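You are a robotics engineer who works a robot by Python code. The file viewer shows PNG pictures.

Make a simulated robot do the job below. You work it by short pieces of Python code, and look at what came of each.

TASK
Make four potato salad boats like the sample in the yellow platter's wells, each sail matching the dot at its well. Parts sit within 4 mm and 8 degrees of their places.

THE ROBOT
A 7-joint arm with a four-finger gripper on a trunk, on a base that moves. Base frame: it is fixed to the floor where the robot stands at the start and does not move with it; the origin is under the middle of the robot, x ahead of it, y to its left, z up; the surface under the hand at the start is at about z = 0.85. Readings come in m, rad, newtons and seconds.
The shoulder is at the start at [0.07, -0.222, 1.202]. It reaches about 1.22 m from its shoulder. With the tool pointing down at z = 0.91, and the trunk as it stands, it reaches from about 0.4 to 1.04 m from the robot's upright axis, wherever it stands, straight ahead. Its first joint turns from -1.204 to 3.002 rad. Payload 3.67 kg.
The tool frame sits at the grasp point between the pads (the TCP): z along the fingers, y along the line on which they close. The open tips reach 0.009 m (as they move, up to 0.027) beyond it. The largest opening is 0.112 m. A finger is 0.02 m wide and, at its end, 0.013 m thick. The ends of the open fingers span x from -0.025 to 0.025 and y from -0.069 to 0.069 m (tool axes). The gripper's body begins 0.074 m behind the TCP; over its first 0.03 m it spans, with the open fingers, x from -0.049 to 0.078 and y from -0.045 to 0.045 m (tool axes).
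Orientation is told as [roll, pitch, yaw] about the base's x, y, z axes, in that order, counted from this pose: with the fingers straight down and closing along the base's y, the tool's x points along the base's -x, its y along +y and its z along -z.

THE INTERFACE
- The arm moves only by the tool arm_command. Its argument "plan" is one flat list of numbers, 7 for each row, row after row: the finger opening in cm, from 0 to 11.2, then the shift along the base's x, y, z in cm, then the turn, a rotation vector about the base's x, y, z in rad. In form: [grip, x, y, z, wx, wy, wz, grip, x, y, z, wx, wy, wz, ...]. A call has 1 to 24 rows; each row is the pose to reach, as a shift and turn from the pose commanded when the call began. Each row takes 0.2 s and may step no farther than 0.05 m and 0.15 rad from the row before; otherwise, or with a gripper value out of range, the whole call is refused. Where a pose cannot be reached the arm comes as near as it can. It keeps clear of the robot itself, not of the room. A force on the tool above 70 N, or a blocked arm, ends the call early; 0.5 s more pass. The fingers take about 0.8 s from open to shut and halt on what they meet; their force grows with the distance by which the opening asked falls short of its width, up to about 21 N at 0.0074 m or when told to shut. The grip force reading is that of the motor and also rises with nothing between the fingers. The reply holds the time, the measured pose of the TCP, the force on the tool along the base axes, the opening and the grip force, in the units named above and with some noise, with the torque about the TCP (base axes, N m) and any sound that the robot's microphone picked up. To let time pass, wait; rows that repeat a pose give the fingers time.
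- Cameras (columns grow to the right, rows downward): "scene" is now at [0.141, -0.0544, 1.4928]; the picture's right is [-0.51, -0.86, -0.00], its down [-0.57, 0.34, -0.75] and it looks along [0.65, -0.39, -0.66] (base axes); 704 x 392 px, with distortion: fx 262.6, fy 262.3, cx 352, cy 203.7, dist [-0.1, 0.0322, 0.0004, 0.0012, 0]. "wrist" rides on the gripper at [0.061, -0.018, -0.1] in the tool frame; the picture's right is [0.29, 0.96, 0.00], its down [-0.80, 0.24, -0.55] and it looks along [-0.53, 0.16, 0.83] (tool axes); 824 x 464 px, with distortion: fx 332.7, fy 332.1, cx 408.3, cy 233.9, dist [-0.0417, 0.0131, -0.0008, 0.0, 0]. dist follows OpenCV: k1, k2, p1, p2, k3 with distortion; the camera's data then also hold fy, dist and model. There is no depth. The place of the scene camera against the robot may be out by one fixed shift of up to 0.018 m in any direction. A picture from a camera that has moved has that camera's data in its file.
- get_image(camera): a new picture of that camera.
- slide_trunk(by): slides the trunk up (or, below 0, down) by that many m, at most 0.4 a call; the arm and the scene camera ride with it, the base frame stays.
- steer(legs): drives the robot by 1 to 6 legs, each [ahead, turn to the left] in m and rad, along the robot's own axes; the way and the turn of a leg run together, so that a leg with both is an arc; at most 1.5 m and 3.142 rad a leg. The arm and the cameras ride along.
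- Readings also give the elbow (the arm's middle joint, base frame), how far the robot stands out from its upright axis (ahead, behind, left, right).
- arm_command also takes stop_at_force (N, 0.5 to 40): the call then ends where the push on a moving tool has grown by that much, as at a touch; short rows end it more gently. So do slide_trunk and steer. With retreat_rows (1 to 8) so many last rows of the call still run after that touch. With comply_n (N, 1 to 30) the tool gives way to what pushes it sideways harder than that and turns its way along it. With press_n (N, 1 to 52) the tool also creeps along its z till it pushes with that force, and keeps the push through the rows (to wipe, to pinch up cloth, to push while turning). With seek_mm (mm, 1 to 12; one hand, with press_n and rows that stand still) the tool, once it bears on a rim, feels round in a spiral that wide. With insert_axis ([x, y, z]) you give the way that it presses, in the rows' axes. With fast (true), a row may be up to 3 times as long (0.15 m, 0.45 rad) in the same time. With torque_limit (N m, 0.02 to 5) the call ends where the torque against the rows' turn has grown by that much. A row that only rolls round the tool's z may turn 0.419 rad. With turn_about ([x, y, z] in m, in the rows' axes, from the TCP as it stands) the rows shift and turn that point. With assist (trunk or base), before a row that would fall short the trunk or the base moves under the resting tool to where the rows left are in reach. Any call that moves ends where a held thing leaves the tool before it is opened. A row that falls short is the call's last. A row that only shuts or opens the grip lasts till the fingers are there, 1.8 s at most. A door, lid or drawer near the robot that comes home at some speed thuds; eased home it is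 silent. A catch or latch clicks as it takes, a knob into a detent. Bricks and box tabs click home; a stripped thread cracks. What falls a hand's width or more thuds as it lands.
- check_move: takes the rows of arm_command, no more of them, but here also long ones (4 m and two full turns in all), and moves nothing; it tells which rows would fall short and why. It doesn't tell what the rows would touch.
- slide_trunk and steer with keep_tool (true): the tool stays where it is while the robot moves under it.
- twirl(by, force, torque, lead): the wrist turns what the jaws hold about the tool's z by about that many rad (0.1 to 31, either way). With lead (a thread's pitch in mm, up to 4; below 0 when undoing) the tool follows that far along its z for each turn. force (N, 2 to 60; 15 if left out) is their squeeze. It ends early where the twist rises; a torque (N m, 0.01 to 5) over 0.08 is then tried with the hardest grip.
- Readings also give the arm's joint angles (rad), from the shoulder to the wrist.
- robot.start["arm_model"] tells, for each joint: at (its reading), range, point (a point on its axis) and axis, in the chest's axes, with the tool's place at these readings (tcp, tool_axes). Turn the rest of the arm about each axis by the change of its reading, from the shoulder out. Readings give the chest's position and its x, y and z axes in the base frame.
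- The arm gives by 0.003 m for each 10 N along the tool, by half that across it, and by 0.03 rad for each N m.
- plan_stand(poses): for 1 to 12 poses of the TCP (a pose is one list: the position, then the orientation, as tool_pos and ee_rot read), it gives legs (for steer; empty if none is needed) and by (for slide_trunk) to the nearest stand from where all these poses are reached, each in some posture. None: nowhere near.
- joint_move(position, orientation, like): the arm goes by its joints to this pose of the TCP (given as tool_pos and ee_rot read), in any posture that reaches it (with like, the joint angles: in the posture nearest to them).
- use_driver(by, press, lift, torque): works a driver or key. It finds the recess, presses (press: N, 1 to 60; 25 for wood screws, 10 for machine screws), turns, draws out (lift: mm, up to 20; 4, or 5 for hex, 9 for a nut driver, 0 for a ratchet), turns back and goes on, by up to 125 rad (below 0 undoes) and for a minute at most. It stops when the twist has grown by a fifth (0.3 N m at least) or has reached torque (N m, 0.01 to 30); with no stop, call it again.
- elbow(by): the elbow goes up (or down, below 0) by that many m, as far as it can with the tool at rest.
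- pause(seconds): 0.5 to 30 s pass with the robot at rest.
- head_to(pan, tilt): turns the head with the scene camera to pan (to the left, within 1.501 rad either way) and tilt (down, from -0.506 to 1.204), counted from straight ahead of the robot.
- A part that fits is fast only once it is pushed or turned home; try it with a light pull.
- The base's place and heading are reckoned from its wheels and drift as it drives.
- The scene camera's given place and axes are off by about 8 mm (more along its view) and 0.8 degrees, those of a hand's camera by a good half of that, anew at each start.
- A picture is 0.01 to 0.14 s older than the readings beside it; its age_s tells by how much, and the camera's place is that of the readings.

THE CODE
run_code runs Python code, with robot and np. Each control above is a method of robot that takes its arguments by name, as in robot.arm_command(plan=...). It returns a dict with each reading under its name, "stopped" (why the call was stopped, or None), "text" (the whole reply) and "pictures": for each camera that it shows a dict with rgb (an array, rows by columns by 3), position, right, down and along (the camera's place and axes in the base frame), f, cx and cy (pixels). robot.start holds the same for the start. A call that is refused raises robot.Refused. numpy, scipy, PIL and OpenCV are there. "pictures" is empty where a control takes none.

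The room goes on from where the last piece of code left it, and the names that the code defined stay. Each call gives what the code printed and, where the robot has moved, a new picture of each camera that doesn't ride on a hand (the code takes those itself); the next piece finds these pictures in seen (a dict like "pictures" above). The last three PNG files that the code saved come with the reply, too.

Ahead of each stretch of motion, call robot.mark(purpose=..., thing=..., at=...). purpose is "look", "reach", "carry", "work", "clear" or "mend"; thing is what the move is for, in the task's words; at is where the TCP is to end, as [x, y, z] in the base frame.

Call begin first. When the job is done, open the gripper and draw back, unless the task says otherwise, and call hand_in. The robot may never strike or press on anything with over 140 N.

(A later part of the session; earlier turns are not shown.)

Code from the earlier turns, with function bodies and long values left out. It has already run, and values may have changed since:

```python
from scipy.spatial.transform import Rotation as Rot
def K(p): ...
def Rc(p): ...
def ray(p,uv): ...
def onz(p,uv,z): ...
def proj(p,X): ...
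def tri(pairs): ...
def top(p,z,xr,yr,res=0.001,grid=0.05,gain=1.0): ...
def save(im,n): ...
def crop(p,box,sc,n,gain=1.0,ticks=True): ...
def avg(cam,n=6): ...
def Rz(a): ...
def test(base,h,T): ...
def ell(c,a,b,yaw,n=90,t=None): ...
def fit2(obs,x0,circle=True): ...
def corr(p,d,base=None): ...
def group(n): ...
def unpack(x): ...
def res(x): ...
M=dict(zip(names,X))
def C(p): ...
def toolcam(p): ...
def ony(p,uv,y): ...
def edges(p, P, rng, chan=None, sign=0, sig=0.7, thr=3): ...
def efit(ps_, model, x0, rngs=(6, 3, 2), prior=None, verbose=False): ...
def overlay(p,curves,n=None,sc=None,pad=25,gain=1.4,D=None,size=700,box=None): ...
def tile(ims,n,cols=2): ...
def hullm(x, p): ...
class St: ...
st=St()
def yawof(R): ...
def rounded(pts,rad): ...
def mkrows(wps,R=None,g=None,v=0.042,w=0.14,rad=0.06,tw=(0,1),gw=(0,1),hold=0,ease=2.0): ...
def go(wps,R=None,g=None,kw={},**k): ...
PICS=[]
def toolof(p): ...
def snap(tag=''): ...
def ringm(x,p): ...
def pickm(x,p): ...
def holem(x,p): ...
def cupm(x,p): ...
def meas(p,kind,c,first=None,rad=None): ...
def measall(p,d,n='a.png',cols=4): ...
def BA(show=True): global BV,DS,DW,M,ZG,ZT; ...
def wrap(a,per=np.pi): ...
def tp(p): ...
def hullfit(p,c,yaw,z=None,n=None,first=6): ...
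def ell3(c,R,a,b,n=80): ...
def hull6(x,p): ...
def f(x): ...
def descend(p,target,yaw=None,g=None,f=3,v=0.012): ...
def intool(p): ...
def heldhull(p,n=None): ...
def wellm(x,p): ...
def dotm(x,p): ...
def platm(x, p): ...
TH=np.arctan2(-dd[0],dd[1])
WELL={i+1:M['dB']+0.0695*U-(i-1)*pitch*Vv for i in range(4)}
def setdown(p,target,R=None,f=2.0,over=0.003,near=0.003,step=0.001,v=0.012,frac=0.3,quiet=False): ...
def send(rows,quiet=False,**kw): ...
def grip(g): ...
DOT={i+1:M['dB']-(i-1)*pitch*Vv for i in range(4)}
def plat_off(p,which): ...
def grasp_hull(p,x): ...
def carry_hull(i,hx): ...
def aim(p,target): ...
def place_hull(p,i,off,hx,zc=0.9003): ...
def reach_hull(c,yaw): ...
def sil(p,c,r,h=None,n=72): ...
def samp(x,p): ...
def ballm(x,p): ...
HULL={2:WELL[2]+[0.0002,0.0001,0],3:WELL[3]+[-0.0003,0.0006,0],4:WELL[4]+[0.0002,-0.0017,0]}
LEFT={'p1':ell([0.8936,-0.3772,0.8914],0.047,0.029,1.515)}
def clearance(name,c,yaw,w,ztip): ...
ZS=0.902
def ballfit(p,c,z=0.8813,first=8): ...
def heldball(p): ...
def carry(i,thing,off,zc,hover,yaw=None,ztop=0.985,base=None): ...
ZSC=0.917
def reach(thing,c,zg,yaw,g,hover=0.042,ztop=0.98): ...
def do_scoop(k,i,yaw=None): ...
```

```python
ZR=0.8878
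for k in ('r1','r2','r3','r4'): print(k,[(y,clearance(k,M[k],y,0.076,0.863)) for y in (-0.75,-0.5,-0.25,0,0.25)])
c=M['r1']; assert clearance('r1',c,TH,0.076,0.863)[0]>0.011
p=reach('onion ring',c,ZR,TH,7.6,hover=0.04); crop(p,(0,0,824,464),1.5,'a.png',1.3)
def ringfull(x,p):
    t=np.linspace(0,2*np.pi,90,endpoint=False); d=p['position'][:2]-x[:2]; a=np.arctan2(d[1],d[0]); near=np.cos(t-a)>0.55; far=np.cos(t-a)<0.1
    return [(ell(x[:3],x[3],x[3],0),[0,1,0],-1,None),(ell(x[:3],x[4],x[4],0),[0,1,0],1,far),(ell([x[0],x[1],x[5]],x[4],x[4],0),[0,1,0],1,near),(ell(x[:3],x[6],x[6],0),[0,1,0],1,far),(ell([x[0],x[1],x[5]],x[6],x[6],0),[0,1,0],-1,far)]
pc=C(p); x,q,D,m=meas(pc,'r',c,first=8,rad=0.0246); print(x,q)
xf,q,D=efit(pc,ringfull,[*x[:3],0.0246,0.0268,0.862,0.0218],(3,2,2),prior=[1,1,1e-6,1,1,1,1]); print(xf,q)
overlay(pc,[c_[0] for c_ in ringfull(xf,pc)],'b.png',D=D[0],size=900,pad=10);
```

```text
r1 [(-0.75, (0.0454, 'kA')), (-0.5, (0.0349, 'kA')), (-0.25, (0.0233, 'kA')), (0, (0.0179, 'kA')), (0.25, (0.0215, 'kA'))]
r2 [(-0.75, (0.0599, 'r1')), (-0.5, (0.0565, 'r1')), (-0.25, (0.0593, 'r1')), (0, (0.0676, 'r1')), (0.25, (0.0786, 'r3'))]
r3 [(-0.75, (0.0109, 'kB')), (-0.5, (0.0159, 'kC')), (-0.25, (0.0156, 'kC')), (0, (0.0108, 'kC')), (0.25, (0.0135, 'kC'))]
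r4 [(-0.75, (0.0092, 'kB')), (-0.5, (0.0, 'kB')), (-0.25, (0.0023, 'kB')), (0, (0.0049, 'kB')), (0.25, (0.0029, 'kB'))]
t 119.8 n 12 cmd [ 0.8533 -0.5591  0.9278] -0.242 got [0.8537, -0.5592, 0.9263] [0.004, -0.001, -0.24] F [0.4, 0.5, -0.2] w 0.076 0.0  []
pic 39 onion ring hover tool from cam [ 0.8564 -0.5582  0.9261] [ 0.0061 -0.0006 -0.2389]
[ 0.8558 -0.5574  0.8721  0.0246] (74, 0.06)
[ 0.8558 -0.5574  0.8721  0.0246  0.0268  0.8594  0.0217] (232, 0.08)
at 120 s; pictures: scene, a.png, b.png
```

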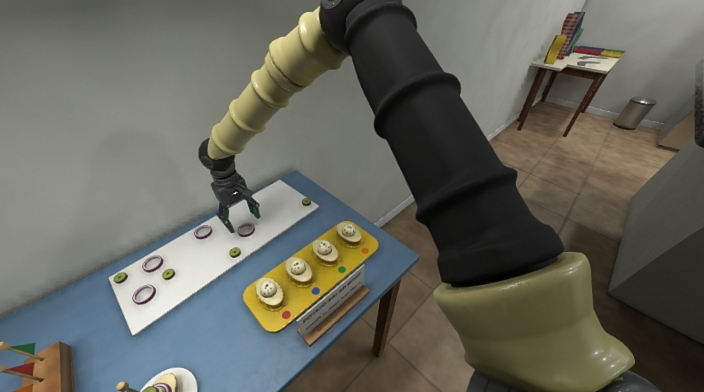

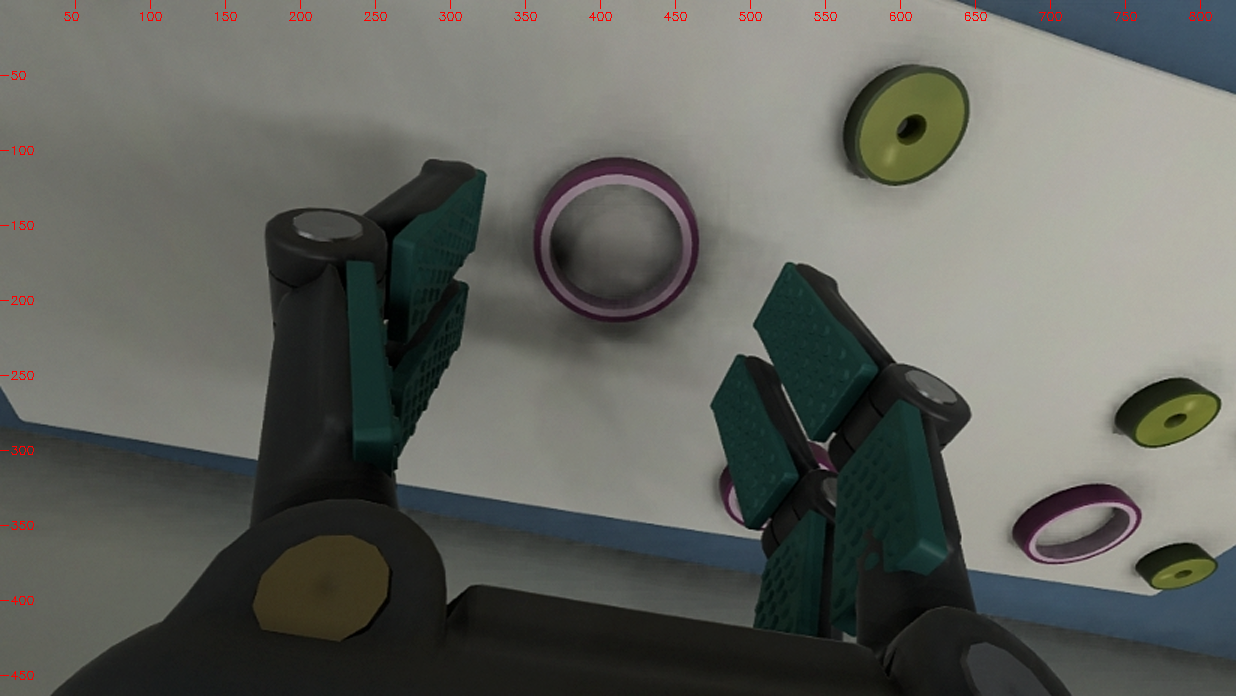

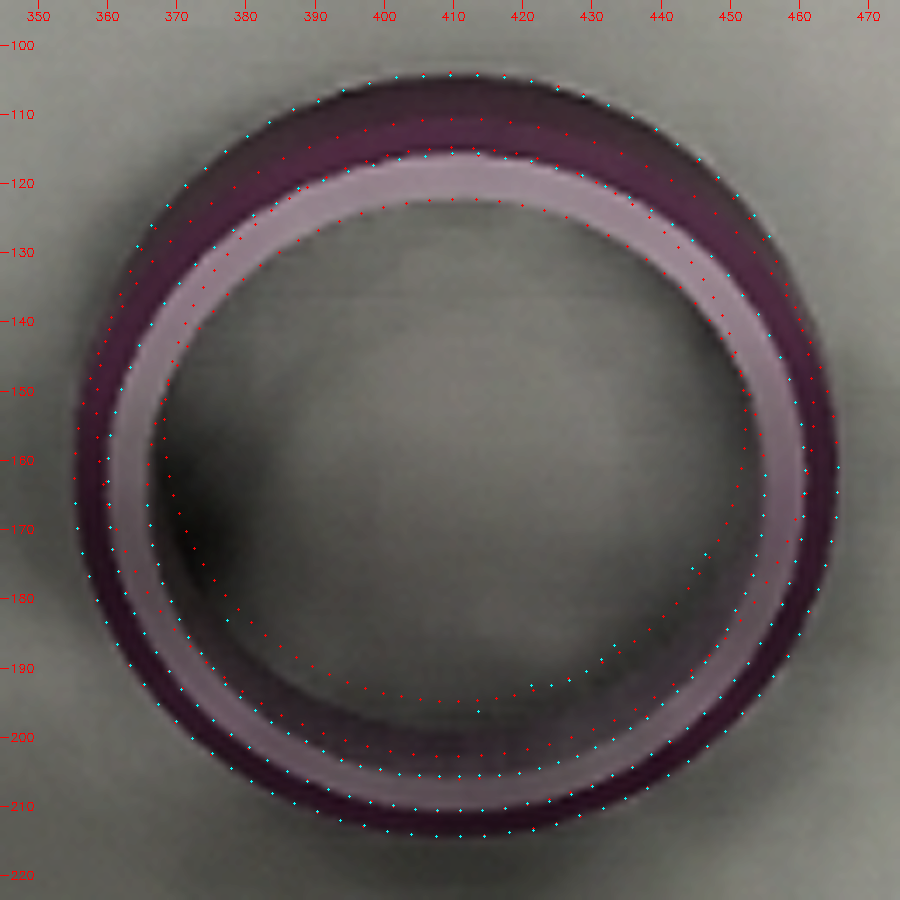

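```python
ZR=0.8882
r=descend(p,[x[0],x[1],ZR]); assert not r['stopped']
r=grip(4.8)
p=snap('r1 held'); crop(p,(0,0,824,464),1.5,'a.png',1.3)
def ring6(x,p):
    R=Rot.from_euler('xy',x[3:5]).as_matrix(); return [(ell3(x[:3],R,0.0246,0.0246),[0,1,0],-1,None),(ell3(x[:3],R,0.0217,0.0217),[1,0,1],1,None)]
def heldring(p):
    q=intool(p); x,qq,D,m=meas(q,'r',[0,0,0.872-ZR],first=7,rad=0.0246)
    x,qq,D=efit(q,ring6,[*x[:3],0,0],(3,2,1.5),prior=[1,1,.01,.1,.1]); print('ring in hand',x,qq)
    return x,overlay(q,[c[0] for c in ring6(x,q)],D=D[0],size=600,pad=15,gain=1.8)
hx,b=heldring(p); save(b,'b.png')
```

```text
t 121.9 n 5 cmd [ 0.8526 -0.5583  0.8882] -0.242 got [0.8525, -0.5603, 0.8875] [0.004, -0.001, -0.24] F [0.1, 0.5, 0.6] w 0.076 0.0  []
t 122.6 n 1 cmd [ 0.8526 -0.5583  0.8882] -0.242 got [0.8522, -0.5587, 0.8881] [0.002, -0.002, -0.24] F [1.1, 0.6, 4.0] w 0.0531 12.1  []
pic 40 r1 held tool from cam [ 0.8529 -0.5587  0.8882] [ 0.003  -0.0009 -0.2402]
ring in hand [ 0.0005 -0.0001 -0.0163  0.0019 -0.0029] (163, 0.15)
at 123 s; pictures: scene, a.png, b.png
```

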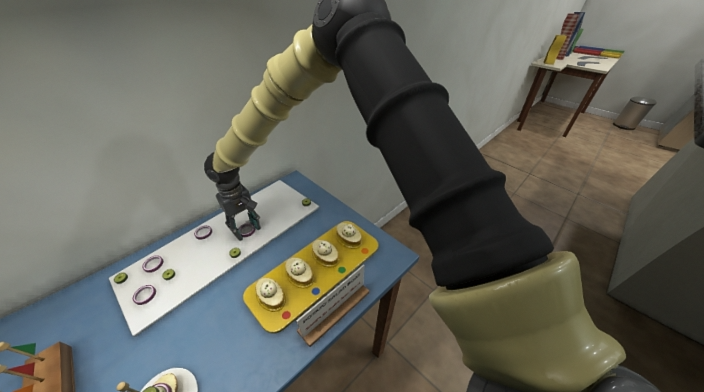

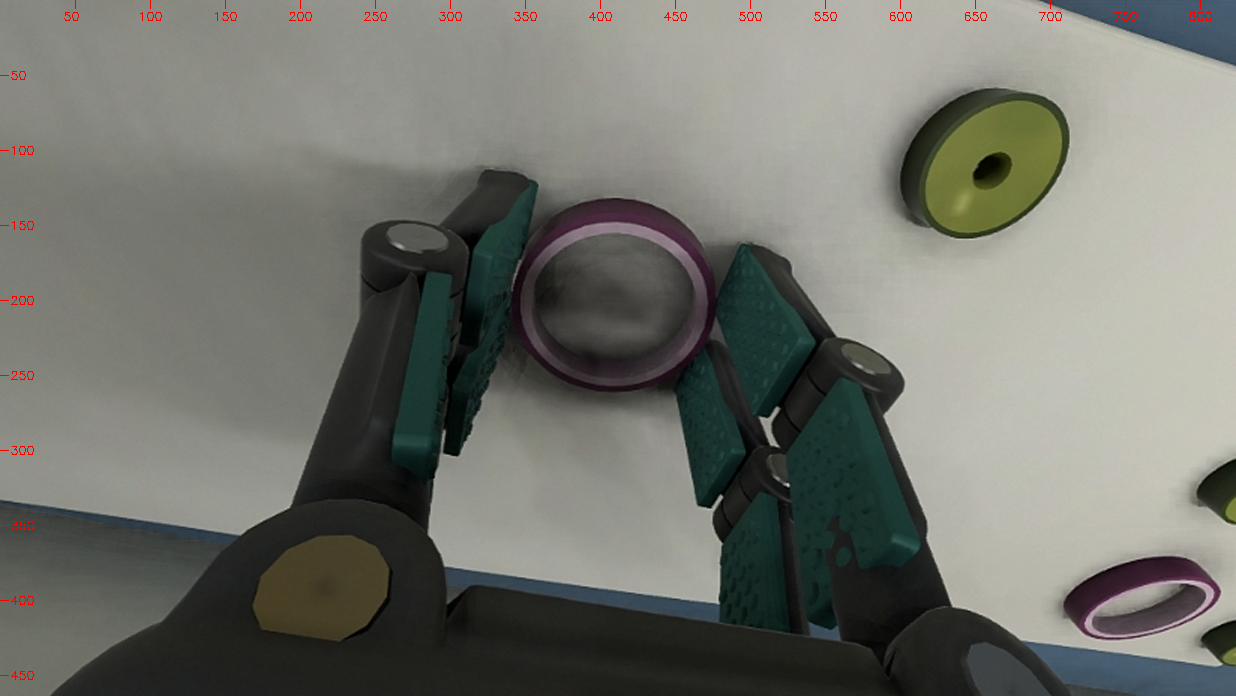

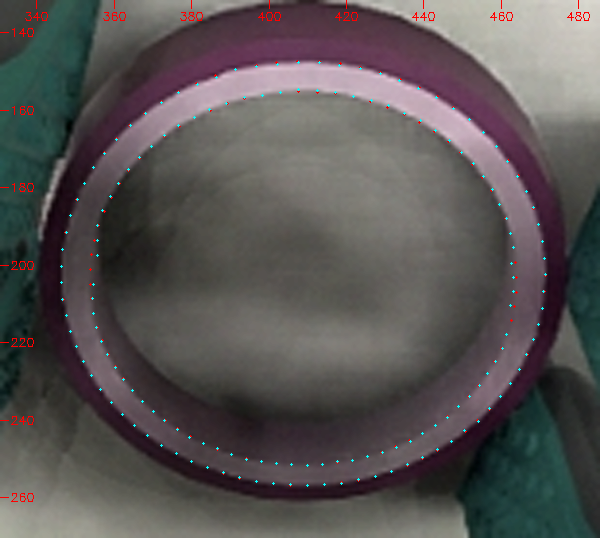

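```python
ZRC=ZR+0.030; ZH=0.9129
def holefit(p,c,first=6):
    pc=C(p); h,q,D=efit(pc,holem,[c[0],c[1],ZH,0.0033],(first,4,2.5,2),prior=[1,1,1e-6,0.0003]); print('scoop hole',h,q,'vs',h[:2]-c[:2])
    return h,overlay(pc,[holem(h,pc)[0][0],ell([h[0],h[1],0.8963],0.0198,0.0198,0)],D=D[0],size=600,pad=35,gain=1.8)
p=carry(4,'onion ring',hx,ZRC,0.034); off=plat_off(p,[3,4]); hx,b=heldring(p)
h,a=holefit(p,HULL[4]+off); tile([a,b],'b.png')
```

```text
t 126.6 n 14 cmd [ 0.5544 -0.7062  0.9522] -0.242 got [0.556, -0.7083, 0.9515] [0.002, -0.001, -0.24] F [0.3, -0.4, -1.2] w 0.0531 12.2  []
pic 41 onion ring over 4 tool from cam [ 0.5557 -0.7078  0.951 ] [ 0.0017 -0.0006 -0.2394]
dot 3 [-0.0002 -0.0009] 0.0109 (44, 0.06)
dot 4 [ 0.0002 -0.0007] 0.0108 (26, 0.07)
ring in hand [ 0.0006 -0.     -0.0164 -0.0013 -0.0036] (123, 0.12)
scoop hole [ 0.5545 -0.706   0.9129  0.0035] (27, 0.18) vs [-0.0004  0.0013]
at 127 s; pictures: scene, a.png, b.png
```

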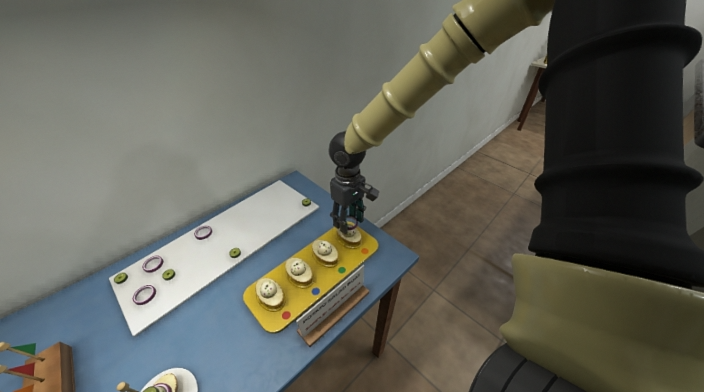

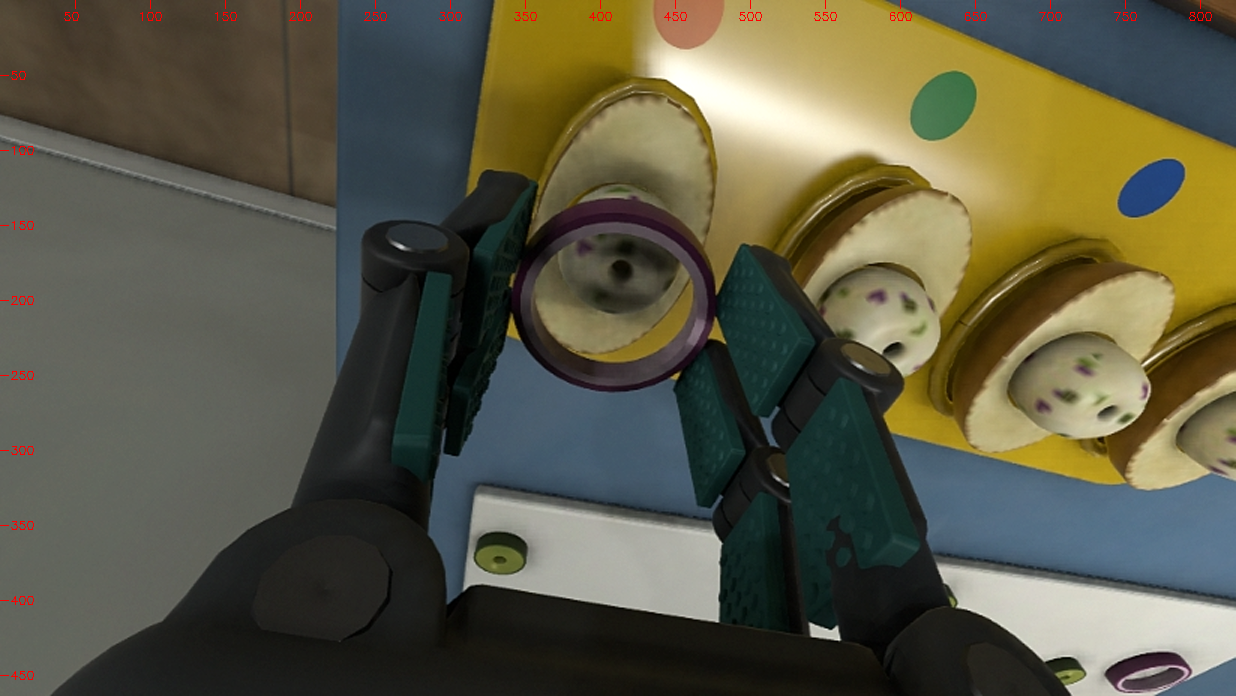

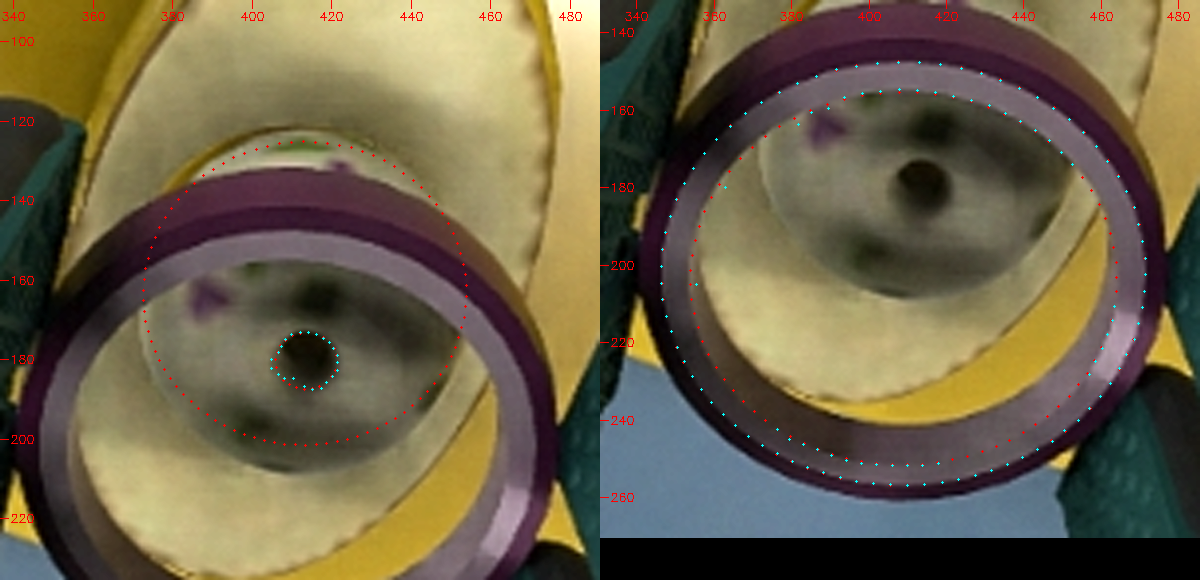

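```python
t,Rt=tp(p); tg=np.r_[h[:2],0]-Rt@[hx[0],hx[1],0]; tg[2]=ZRC
r=setdown(p,tg,near=0.002,over=0.003,frac=0.2)
p=snap('r1 down'); a=crop(p,(300,50,520,290),3.5,None,1.8); hx2,b=heldring(p); h2,c_=holefit(p,h); t,Rt=tp(p); print('ring - scoop',(t+Rt@hx2[:3]-h2[:3])); save(a,'b.png')
```

```text
t 129.4 n 9 cmd [ 0.5526 -0.7042  0.9162] -0.242 got [0.5531, -0.7049, 0.9162] [0.002, -0.002, -0.24] F [-0.2, -0.3, 1.6] w 0.0531 12.0 STOP:stopped in row 9: the force on the tool changed by as much a []
pic 42 r1 down tool from cam [ 0.554  -0.7058  0.9168] [ 0.0022 -0.0003 -0.2395]
ring in hand [ 0.0007  0.0001 -0.0162 -0.0068 -0.0416] (116, 0.29)
scoop hole [ 0.556  -0.7067  0.9129  0.0034] (28, 0.13) vs [ 0.0015 -0.0007]
ring - scoop [-0.0013  0.0008 -0.0123]
at 129 s; pictures: scene, b.png
```

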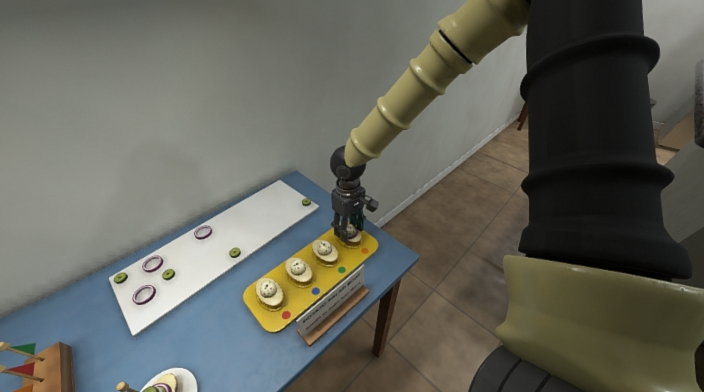

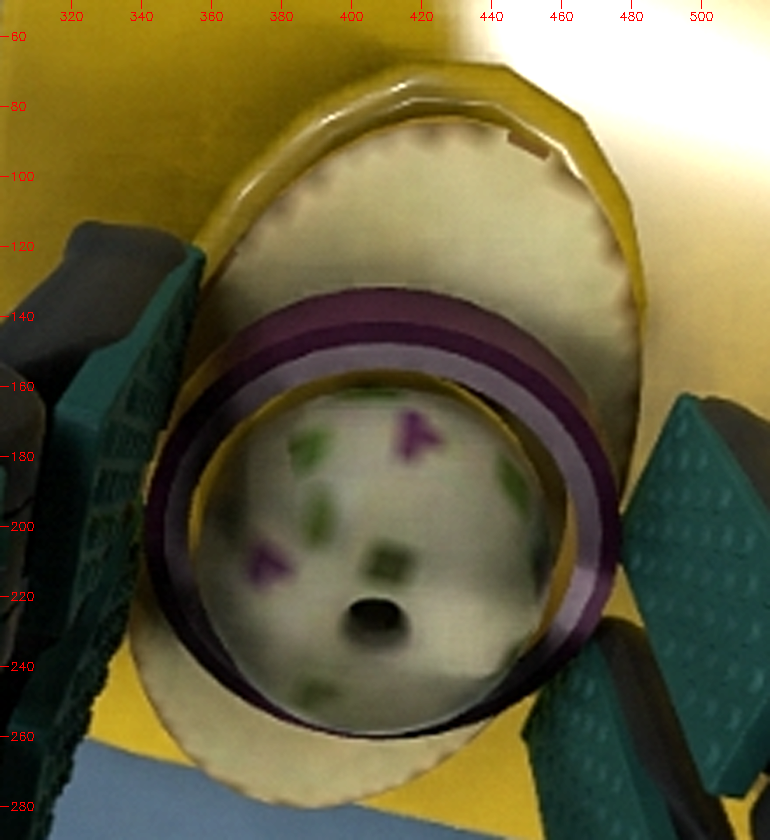

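```python
def ring_release(i):
    robot.mark(purpose='clear',thing='onion ring',at=[st.p[0],st.p[1],0.96])
    grip(7.0); p=snap('ring released %d'%i); off=plat_off(p,[j for j in (i-1,i) if j>0]); pc=C(p)
    x,q,D,m=meas(pc,'r',[*(HULL[i]+off)[:2],0.9014],first=6,rad=0.0246); h,_=holefit(p,HULL[i]+off); xh,_=hullfit(pc,HULL[i]+off,TH,z=0.891,first=3)
    print('rel. to well: ring',x[:2]-WELL[i][:2]-off[:2],'scoop',h[:2]-WELL[i][:2]-off[:2],'hull',xh[:2]-WELL[i][:2]-off[:2])
    return crop(p,(300,50,520,290),2.5,None,1.8)
def do_ring(k,i,yaw=None,g=7.6):
    yaw=TH if yaw is None else yaw; c=M[k]; cl=clearance(k,c,yaw,g/100,0.863); print(cl); assert cl[0]>0.010
    p=reach('onion ring',c,ZR,yaw,g,hover=0.04); x,q,D,m=meas(C(p),'r',c,first=8,rad=0.0246); print(x,q)
    assert np.linalg.norm(x[:2]-c[:2])<0.005 and q[1]<0.2
    r=descend(p,[x[0],x[1],ZR]); assert not r['stopped']
    r=grip(4.9); assert 0.051<r['grip_width']<0.055; LEFT.pop(k)
    p=snap('held'); hx,b=heldring(p); assert np.abs(hx[3:5]).max()<0.06
    p=carry(i,'onion ring',hx,ZRC,0.034); off=plat_off(p,[j for j in (i-1,i) if j>0]); hx,b=heldring(p); assert np.abs(hx[3:5]).max()<0.06
    h,a=holefit(p,HULL[i]+off); assert np.linalg.norm(h[:2]-(HULL[i]+off)[:2])<0.0025
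    t,Rt=tp(p); tg=np.r_[h[:2]*0.7+0.3*(HULL[i]+off)[:2],0]-Rt@[hx[0],hx[1],0]; tg[2]=ZRC
    r=setdown(p,tg,near=0.002,over=0.004,frac=0.2); assert r['stopped'] and st.p[2]<ZRC+0.003
    return a,ring_release(i)
LEFT.pop('r1'); a0=ring_release(4)
ZR=0.8888; ZRC=0.9175
a,b=do_ring('r2',3); tile([a0,a,b],'b.png',3)
```

```text
t 130.0 n 1 cmd [ 0.5526 -0.7042  0.9162] -0.242 got [0.5532, -0.7045, 0.9165] [0.002, -0.002, -0.24] F [-0.3, 0.6, -0.2] w 0.0698 0.1  []
pic 43 ring released 4 tool from cam [ 0.5541 -0.7053  0.917 ] [ 0.0027 -0.0003 -0.2394]
dot 3 [ 0.0011 -0.0006] 0.011 (44, 0.08)
dot 4 [ 0.0011 -0.0011] 0.011 (28, 0.08)
scoop hole [ 0.556  -0.7066  0.9129  0.0033] (28, 0.34) vs [0.0001 0.0007]
hull [ 0.5559 -0.7076 -0.2662  0.0471  0.0288  0.0194  0.891 ] (120, 0.33)
rel. to well: ring [-0.0016 -0.0003] scoop [ 0.0003 -0.001 ] hull [ 0.0001 -0.002 ]
(0.0836, 'r3')
t 134.3 n 16 cmd [ 0.9688 -0.4756  0.9288] -0.242 got [0.9694, -0.4758, 0.9303] [-0.001, 0.003, -0.24] F [-0.2, 0.4, -0.1] w 0.0761 0.0  []
pic 44 onion ring hover tool from cam [ 0.9695 -0.4754  0.9297] [ 0.0002  0.0002 -0.2424]
[ 0.9694 -0.475   0.872   0.0246] (74, 0.06)
t 136.4 n 5 cmd [ 0.9687 -0.4752  0.8888] -0.242 got [0.9688, -0.476, 0.8893] [-0.001, 0.003, -0.24] F [-0.2, 0.0, 0.5] w 0.0761 0.0  []
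t 136.9 n 1 cmd [ 0.9687 -0.4752  0.8888] -0.242 got [0.9695, -0.4754, 0.8889] [-0.001, 0.003, -0.24] F [0.2, -0.3, 0.6] w 0.0532 7.0  []
pic 45 held tool from cam [ 0.9674 -0.4757  0.8882] [-0.0009  0.0029 -0.2426]
ring in hand [ 0.0008 -0.0002 -0.0162  0.0052 -0.0083] (163, 0.16)
t 140.5 n 16 cmd [ 0.5761 -0.613   0.9515] -0.242 got [0.5738, -0.6122, 0.9505] [-0.001, 0.003, -0.24] F [-0.7, -0.4, 0.4] w 0.0532 10.4  []
pic 46 onion ring over 3 tool from cam [ 0.5751 -0.6129  0.9516] [-0.0005  0.0014 -0.2413]
dot 2 [ 0.0007 -0.0002] 0.0109 (44, 0.05)
dot 3 [ 0.0007 -0.0005] 0.0109 (30, 0.07)
ring in hand [ 0.0009 -0.0001 -0.0163  0.0051 -0.0086] (121, 0.11)
scoop hole [ 0.5796 -0.6144  0.9129  0.0037] (28, 0.19) vs [ 0.002  -0.0007]
t 143.5 n 10 cmd [ 0.5792 -0.614   0.9158] -0.242 got [0.5783, -0.6152, 0.9158] [-0.003, 0.003, -0.24] F [0.2, 0.3, 0.1] w 0.0532 10.2 STOP:stopped in row 10: the force on the tool changed by as much  []
t 144.0 n 1 cmd [ 0.5792 -0.614   0.9158] -0.242 got [0.5774, -0.6154, 0.9159] [-0.003, 0.003, -0.24] F [0.0, 0.5, 0.3] w 0.0698 0.0  []
pic 47 ring released 3 tool from cam [ 0.5784 -0.6145  0.9143] [-0.0003  0.0025 -0.2412]
dot 2 [ 0.0001 -0.0012] 0.0108 (44, 0.06)
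dot 3 [ 0.0004 -0.0004] 0.0108 (25, 0.04)
scoop hole [ 0.5778 -0.6142  0.9129  0.0033] (28, 0.23) vs [ 0.0007 -0.    ]
hull [ 0.576  -0.6134 -0.2526  0.0462  0.0284  0.021   0.891 ] (111, 0.35)
rel. to well: ring [ 0.0002 -0.0005] scoop [0.0004 0.0006] hull [-0.0014  0.0014]
at 144 s; pictures: scene, a.png, b.png
```

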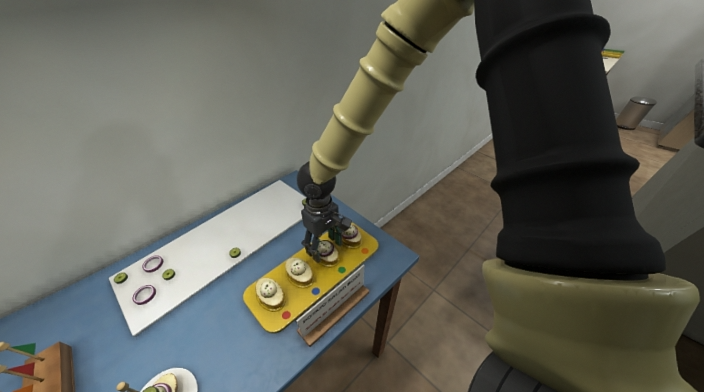

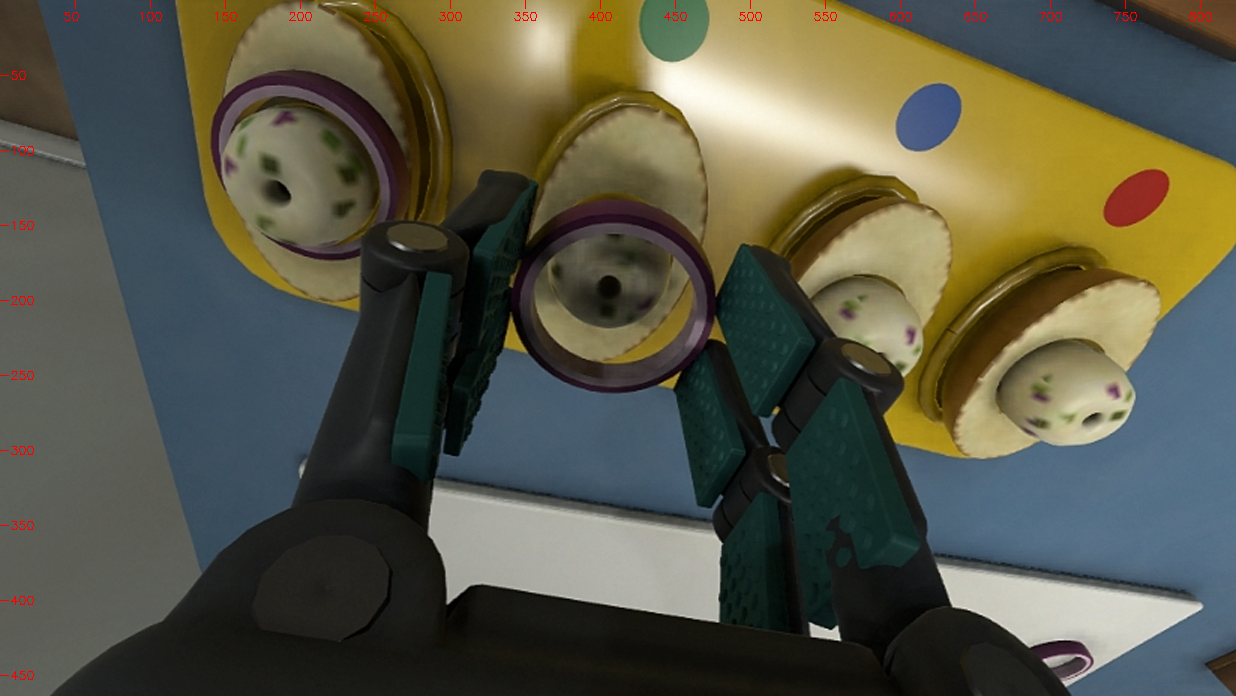

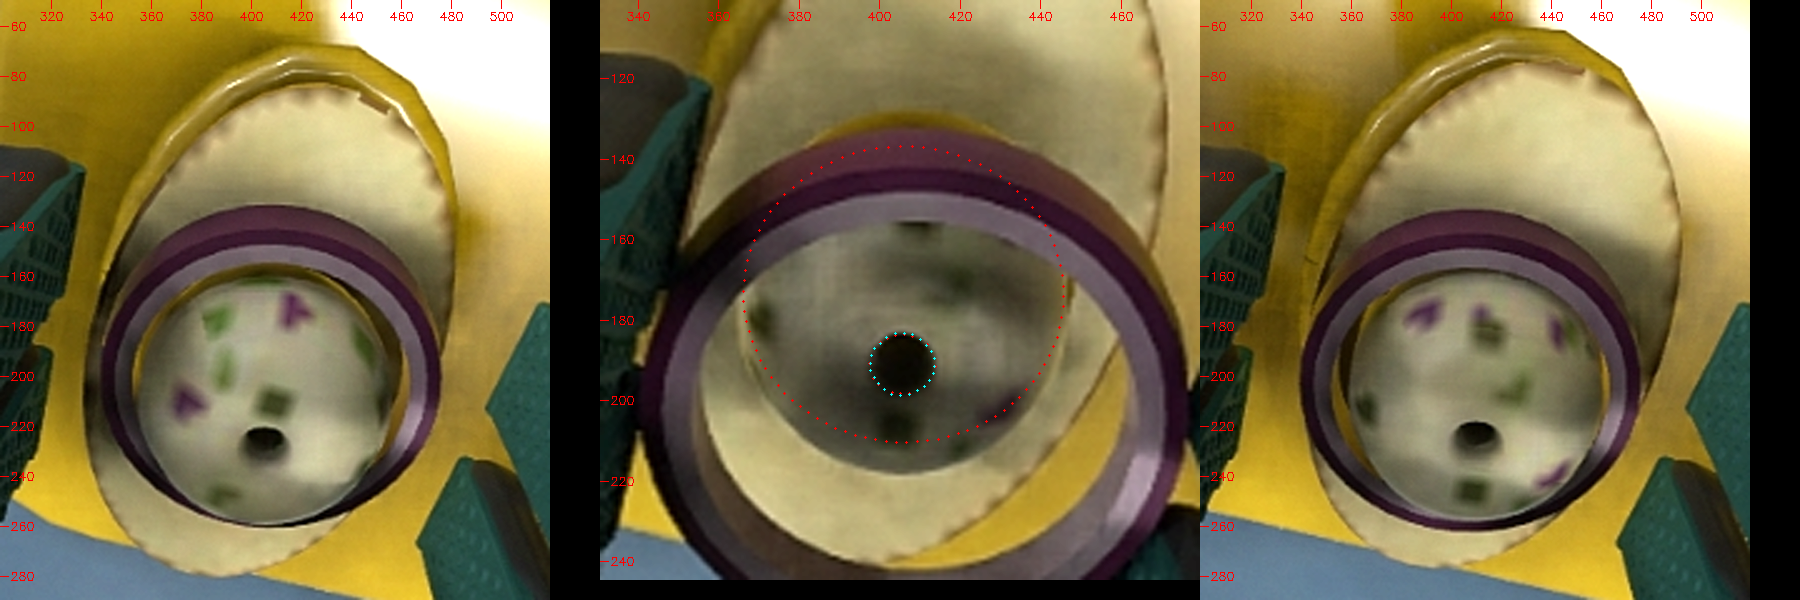

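```python
ZRC=0.9165
a,b=do_ring('r3',2); tile([a,b],'b.png',2)
print([(y,clearance('r4',M['r4'],y,0.076,0.863)) for y in (-1.2,-1.0,-0.9,-0.8,0.5,0.6,0.8)])
```

```text
(0.0155, 'kC')
t 147.9 n 17 cmd [ 0.9921 -0.3128  0.9288] -0.242 got [0.9921, -0.3154, 0.9295] [0.001, 0.003, -0.24] F [0.5, 0.4, -0.5] w 0.0753 0.0  []
pic 48 onion ring hover tool from cam [ 0.9918 -0.3143  0.9289] [-0.0006  0.0025 -0.2419]
[ 0.9926 -0.3131  0.872   0.0246] (74, 0.07)
t 149.8 n 5 cmd [ 0.993  -0.3115  0.8888] -0.242 got [0.9944, -0.3141, 0.8893] [0.001, 0.002, -0.24] F [-0.7, -0.1, 0.4] w 0.0753 0.1  []
t 151.0 n 1 cmd [ 0.993  -0.3115  0.8888] -0.242 got [0.9923, -0.3128, 0.89] [0.001, 0.002, -0.24] F [-0.8, 0.7, 0.4] w 0.0528 8.3  []
pic 49 held tool from cam [ 0.9924 -0.3122  0.8883] [ 0.0018  0.0014 -0.2422]
ring in hand [ 0.0003 -0.     -0.0173 -0.0006 -0.0074] (165, 0.13)
t 155.0 n 17 cmd [ 0.5995 -0.523   0.9505] -0.242 got [0.5985, -0.5231, 0.951] [0.001, 0.002, -0.24] F [1.1, 0.1, 0.3] w 0.0528 8.2  []
pic 50 onion ring over 2 tool from cam [ 0.5981 -0.5237  0.9503] [ 0.0012  0.0035 -0.2416]
dot 1 [ 0.     -0.0002] 0.0109 (44, 0.04)
dot 2 [ 0.0001 -0.0003] 0.0109 (28, 0.03)
ring in hand [ 0.0004  0.     -0.0175  0.001  -0.0078] (127, 0.14)
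scoop hole [ 0.6009 -0.5242  0.9129  0.0035] (26, 0.19) vs [ 0.0011 -0.0009]
t 157.4 n 10 cmd [ 0.6016 -0.5231  0.9183] -0.242 got [0.6015, -0.5255, 0.9183] [0.001, 0.002, -0.24] F [-0.7, 1.3, 1.0] w 0.0528 8.3 STOP:stopped in row 7: the force on the tool changed by as much a []
t 158.0 n 1 cmd [ 0.6016 -0.5231  0.9183] -0.242 got [0.6017, -0.5241, 0.9165] [-0.001, 0.003, -0.24] F [0.0, 0.6, -0.1] w 0.07 0.0  []
pic 51 ring released 2 tool from cam [ 0.6023 -0.5231  0.918 ] [ 0.0005  0.0013 -0.2407]
dot 1 [0.0012 0.0008] 0.011 (44, 0.05)
dot 2 [0.0013 0.0001] 0.0109 (24, 0.07)
scoop hole [ 0.6025 -0.5239  0.9129  0.0033] (28, 0.22) vs [ 0.0015 -0.0012]
hull [ 0.6014 -0.5238 -0.2478  0.0471  0.029   0.0228  0.891 ] (120, 0.41)
rel. to well: ring [ 0.0012 -0.0013] scoop [ 0.0017 -0.0011] hull [ 0.0006 -0.001 ]
[(-1.2, (0.0273, 'kB')), (-1.0, (0.0208, 'kB')), (-0.9, (0.0166, 'kB')), (-0.8, (0.0118, 'kB')), (0.5, (0.0, 'kB')), (0.6, (0.0011, 'kB')), (0.8, (0.0102, 'kB'))]
at 158 s; pictures: scene, a.png, b.png
```

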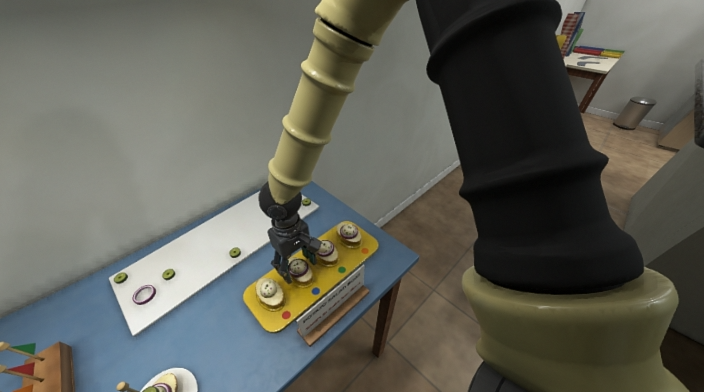

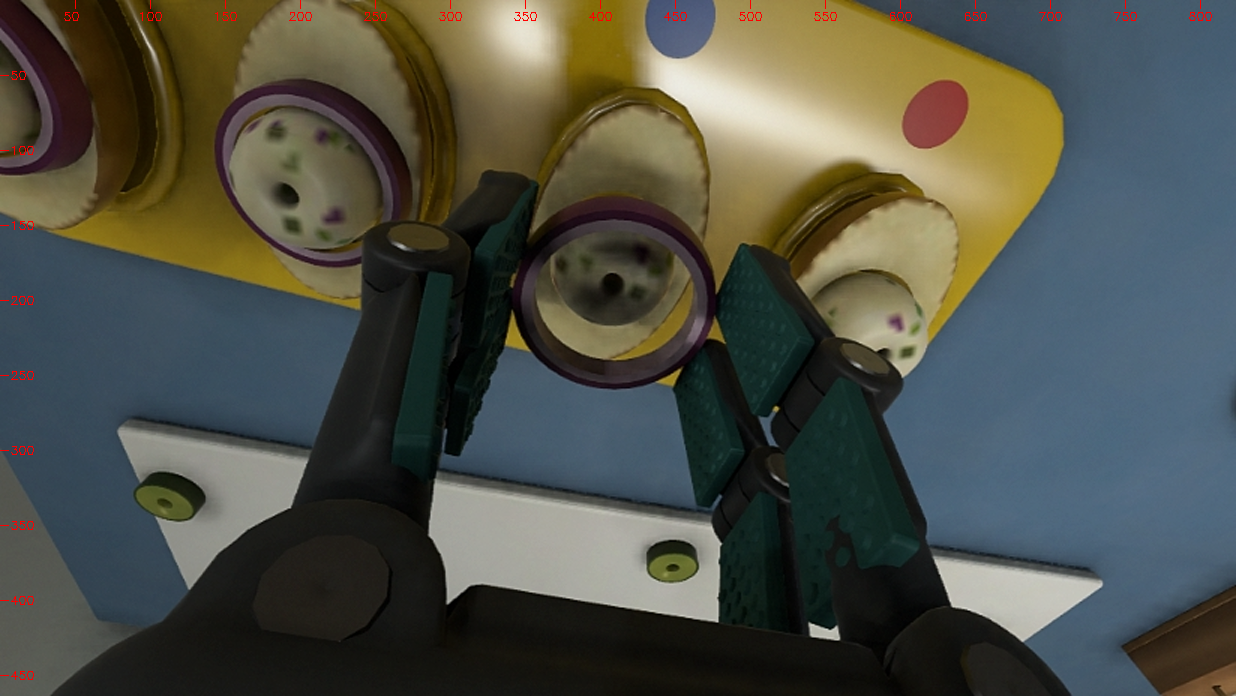

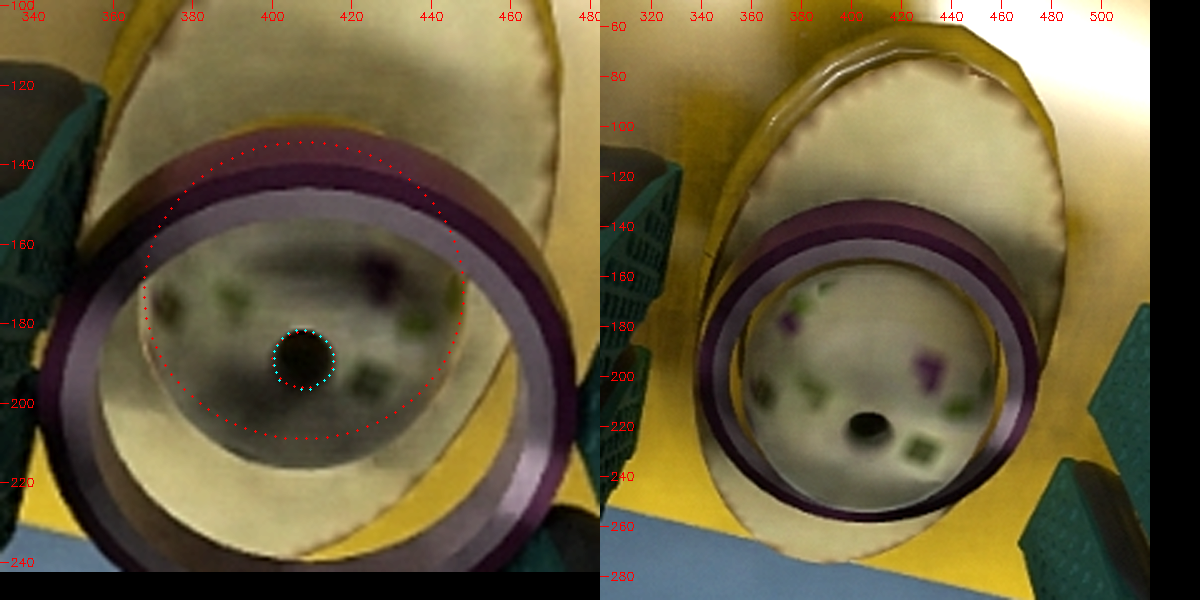

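```python
ZRC=0.917
a,b=do_ring('r4',1,yaw=-0.92); tile([a,b],'b.png',2)
```

```text
(0.0175, 'kB')
t 161.5 n 15 cmd [ 0.9134 -0.2451  0.9288] -0.92 got [0.9126, -0.2455, 0.9261] [0.0, 0.003, -0.917] F [-0.3, 0.8, -0.3] w 0.0761 0.1  []
pic 52 onion ring hover tool from cam [ 0.9143 -0.2452  0.9252] [-0.0006  0.0016 -0.917 ]
[ 0.9149 -0.2453  0.872   0.0243] (74, 0.06)
t 163.5 n 5 cmd [ 0.9139 -0.2453  0.8888] -0.92 got [0.9142, -0.2459, 0.8874] [0.0, 0.003, -0.917] F [-0.2, -0.3, -0.7] w 0.0758 0.1  []
t 164.5 n 1 cmd [ 0.9139 -0.2453  0.8888] -0.92 got [0.9147, -0.2457, 0.888] [0.0, 0.003, -0.917] F [-0.7, 0.5, 3.0] w 0.0537 9.7  []
pic 53 held tool from cam [ 0.9139 -0.2461  0.8873] [-0.0004  0.0016 -0.9184]
ring in hand [-0.0002  0.     -0.0162 -0.0017 -0.0078] (159, 0.15)
t 167.9 n 14 cmd [ 0.622  -0.4337  0.951 ] -0.242 got [0.6212, -0.4351, 0.9496] [-0.003, 0.002, -0.241] F [-0.8, -0.2, 0.7] w 0.0537 9.9  []
pic 54 onion ring over 1 tool from cam [ 0.6206 -0.4351  0.9492] [-0.0022  0.0041 -0.242 ]
dot 1 [-0.0003  0.0015] 0.0109 (28, 0.06)
ring in hand [-0.0001  0.0001 -0.0163 -0.0006 -0.0066] (124, 0.12)
scoop hole [ 0.6223 -0.4327  0.9129  0.0036] (26, 0.26) vs [ 0.0008 -0.0005]
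t 170.3 n 10 cmd [ 0.6236 -0.4313  0.9172] -0.242 got [0.6229, -0.434, 0.9172] [-0.001, 0.002, -0.241] F [0.3, 0.6, 1.1] w 0.0537 10.2 STOP:stopped in row 7: the force on the tool changed by as much a []
t 170.9 n 1 cmd [ 0.6236 -0.4313  0.9172] -0.242 got [0.6241, -0.4318, 0.9153] [-0.001, 0.002, -0.241] F [-0.2, 0.5, 0.1] w 0.0701 0.1  []
pic 55 ring released 1 tool from cam [ 0.6243 -0.4329  0.9156] [-0.0004  0.0028 -0.2429]
dot 1 [0.0008 0.0003] 0.0109 (24, 0.06)
scoop hole [ 0.623  -0.4339  0.9129  0.0033] (28, 0.22) vs [ 0.0004 -0.0005]
hull [ 0.6215 -0.4332 -0.2541  0.0465  0.0287  0.0221  0.891 ] (114, 0.32)
rel. to well: ring [-0.0003 -0.0009] scoop [ 0.0002 -0.0018] hull [-0.0013 -0.0011]
at 171 s; pictures: scene, a.png, b.png
```

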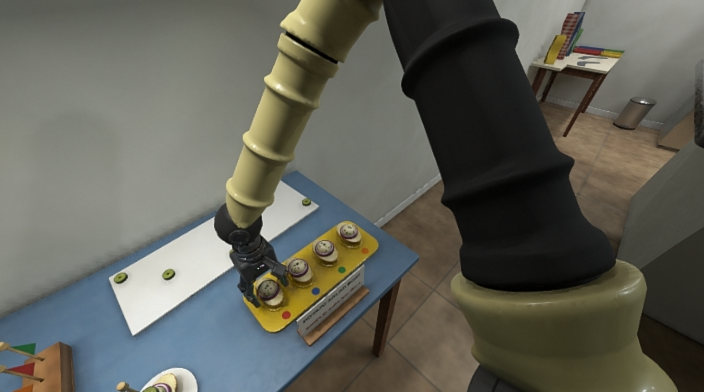

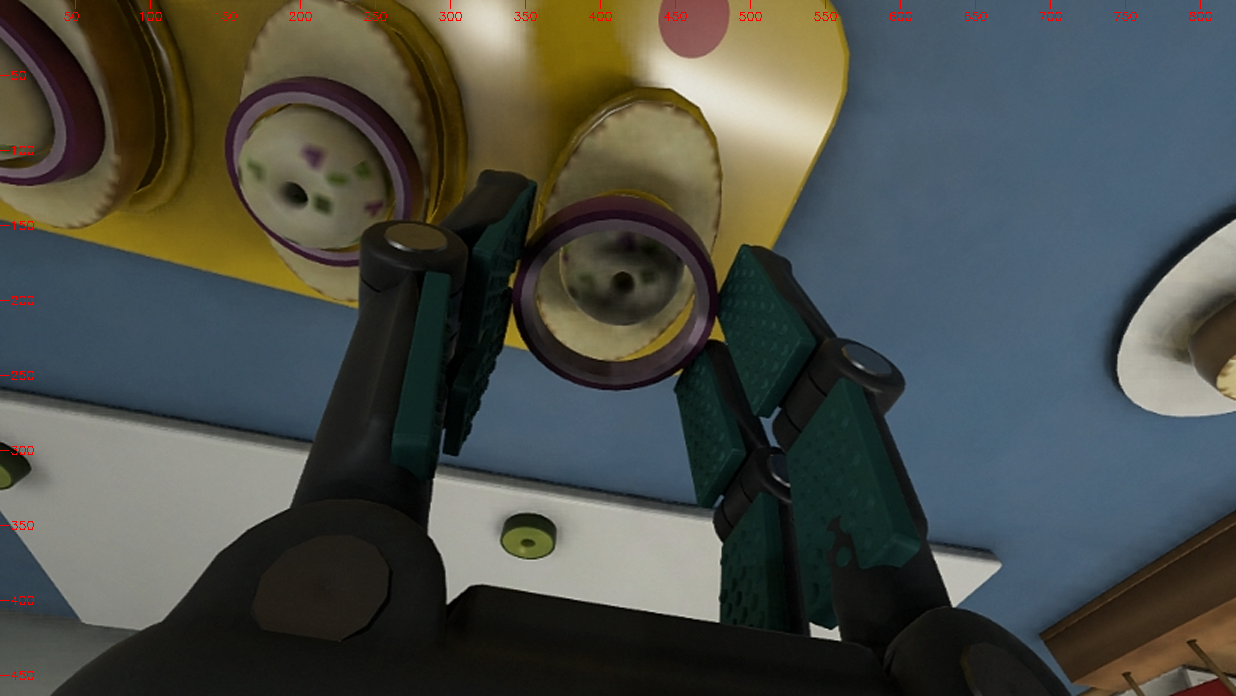

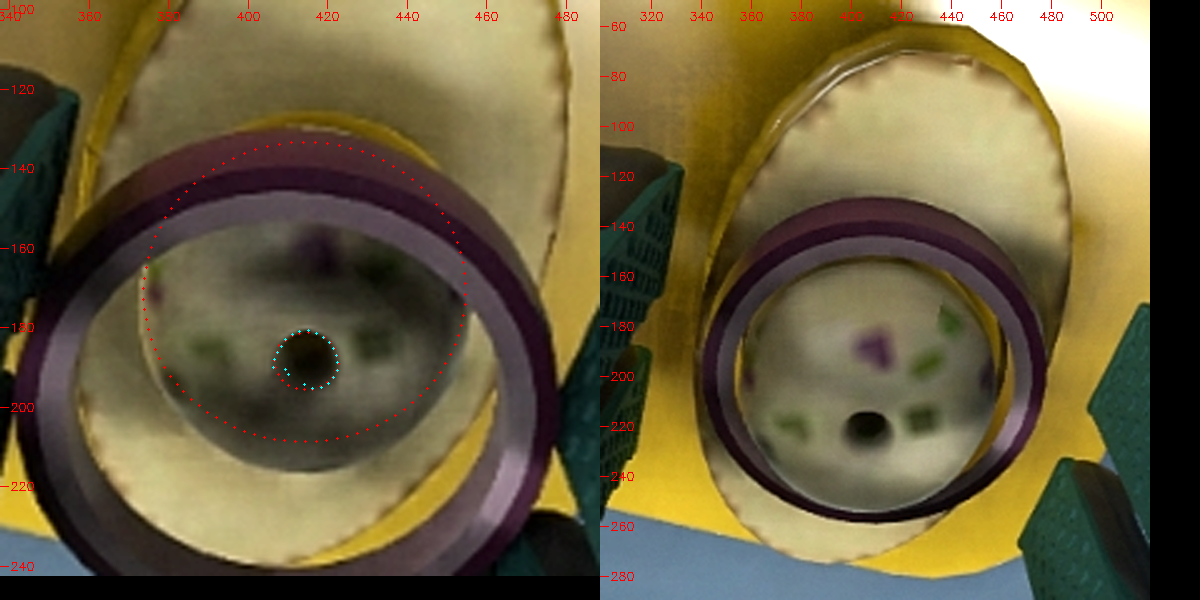

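```python
import io,contextlib
def quiet(f,*a,**k):
    with contextlib.redirect_stdout(io.StringIO()): return f(*a,**k)
def platcam(p,which=None):
    # camera moved so that the visible dots land on their map places
    pc=C(p); offs=[]
    for i in which or (1,2,3,4):
        uv=proj(pc,DOT[i])
        if not(5<uv[0]<819 and -12<uv[1]<440): continue
        x,q,D=efit(pc,dotm,[*DOT[i],0.0109],(8,4,2,1.5),prior=[1,1,1e-6,0.0005])
        if q[0]>20 and q[1]<0.15 and abs(x[3]-0.0109)<0.0004 and np.linalg.norm(x[:2]-DOT[i][:2])<0.005: offs.append(x[:2]-DOT[i][:2])
    o=np.r_[np.mean(offs,0),0]; pc['position']=pc['position']-o; pc['off']=o; pc['nd']=len(offs); return pc
views={1:[37,46,54,55,41],2:[41,50,51,54,55,29,33,25],3:[41,46,47,50,51],4:[41,43,46,47,37]}
HOLE={}
for i,L in views.items():
    pr=[]
    for j in L:
        pc=platcam(PICS[j]); h,q,D=efit(pc,holem,[*HULL[i][:2],0.9135,0.0033],(6,4,2.5,2),prior=[1,1,1e-6,0.0003])
        if q[0]>=24 and q[1]<0.4 and np.linalg.norm(h[:2]-HULL[i][:2])<0.004: pr.append((pc,proj(pc,h[:3]))); print(i,j,(h[:2]-WELL[i][:2])*1000,q)
    X_,e=tri(pr); HOLE[i]=X_; print('hole',i,(X_-WELL[i])*1000,X_[2],e)
```

```text
1 37 [0.6895 0.2224] (28, 0.27)
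1 46 [1.3035 1.5065] (28, 0.2)
1 54 [ 0.2986 -1.8286] (26, 0.23)
1 55 [-0.1851 -1.8606] (28, 0.22)
hole 1 [-0.8296 -1.9139 50.984 ] 0.9154593586307659 [array([0.8, 0.2]), array([-0.7, -0.7]), array([ 0. , -0.3]), array([-0.1,  1.4])]
2 41 [1.0152 1.5029] (27, 0.28)
2 50 [ 0.9814 -0.7694] (26, 0.22)
2 51 [ 1.3056 -1.1187] (28, 0.2)
2 54 [ 0.4461 -1.4154] (27, 0.32)
2 55 [ 0.3511 -2.0022] (28, 0.27)
2 29 [ 0.3312 -1.2979] (26, 0.12)
2 33 [2.584  3.1935] (28, 0.21)
2 25 [ 0.5723 -2.008 ] (28, 0.13)
hole 2 [-0.0321 -0.6185 50.8314] 0.9153067518420225 [array([0.2, 0.6]), array([ 0.5, -0.2]), array([ 1.6, -0.4]), array([-0.8,  0.2]), array([-0.2,  1. ]), array([-1. ,  0.5]), array([-0.9, -1.6]), array([0.2, 0.1])]
3 41 [0.3921 1.0236] (28, 0.2)
3 46 [ 1.4273 -0.3148] (28, 0.19)
3 47 [0.0129 0.5516] (28, 0.23)
3 50 [ 0.9307 -0.9126] (28, 0.1)
3 51 [ 1.5457 -2.5205] (27, 0.22)
hole 3 [ 0.0182 -0.0224 50.7446] 0.9152200320330066 [array([-0.2,  1.2]), array([ 0.8, -1. ]), array([-1.6,  2.6]), array([-0.8, -0.9]), array([ 2.1, -2.3])]
4 41 [-0.3539 -0.3795] (27, 0.18)
4 43 [-0.129  -1.0641] (28, 0.34)
4 46 [-0.3885 -2.3915] (28, 0.23)
4 47 [-0.869  -0.1634] (28, 0.29)
4 37 [-0.5941 -1.5206] (28, 0.19)
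hole 4 [-0.7853 -0.8341 49.7755] 0.9142508979287391 [array([-0.9, -0.2]), array([ 0.7, -0.4]), array([ 2.4, -0.3]), array([-3.7,  1. ]), array([0.5, 0.1])]
at 171 s; pictures: none, as the robot has not moved
```

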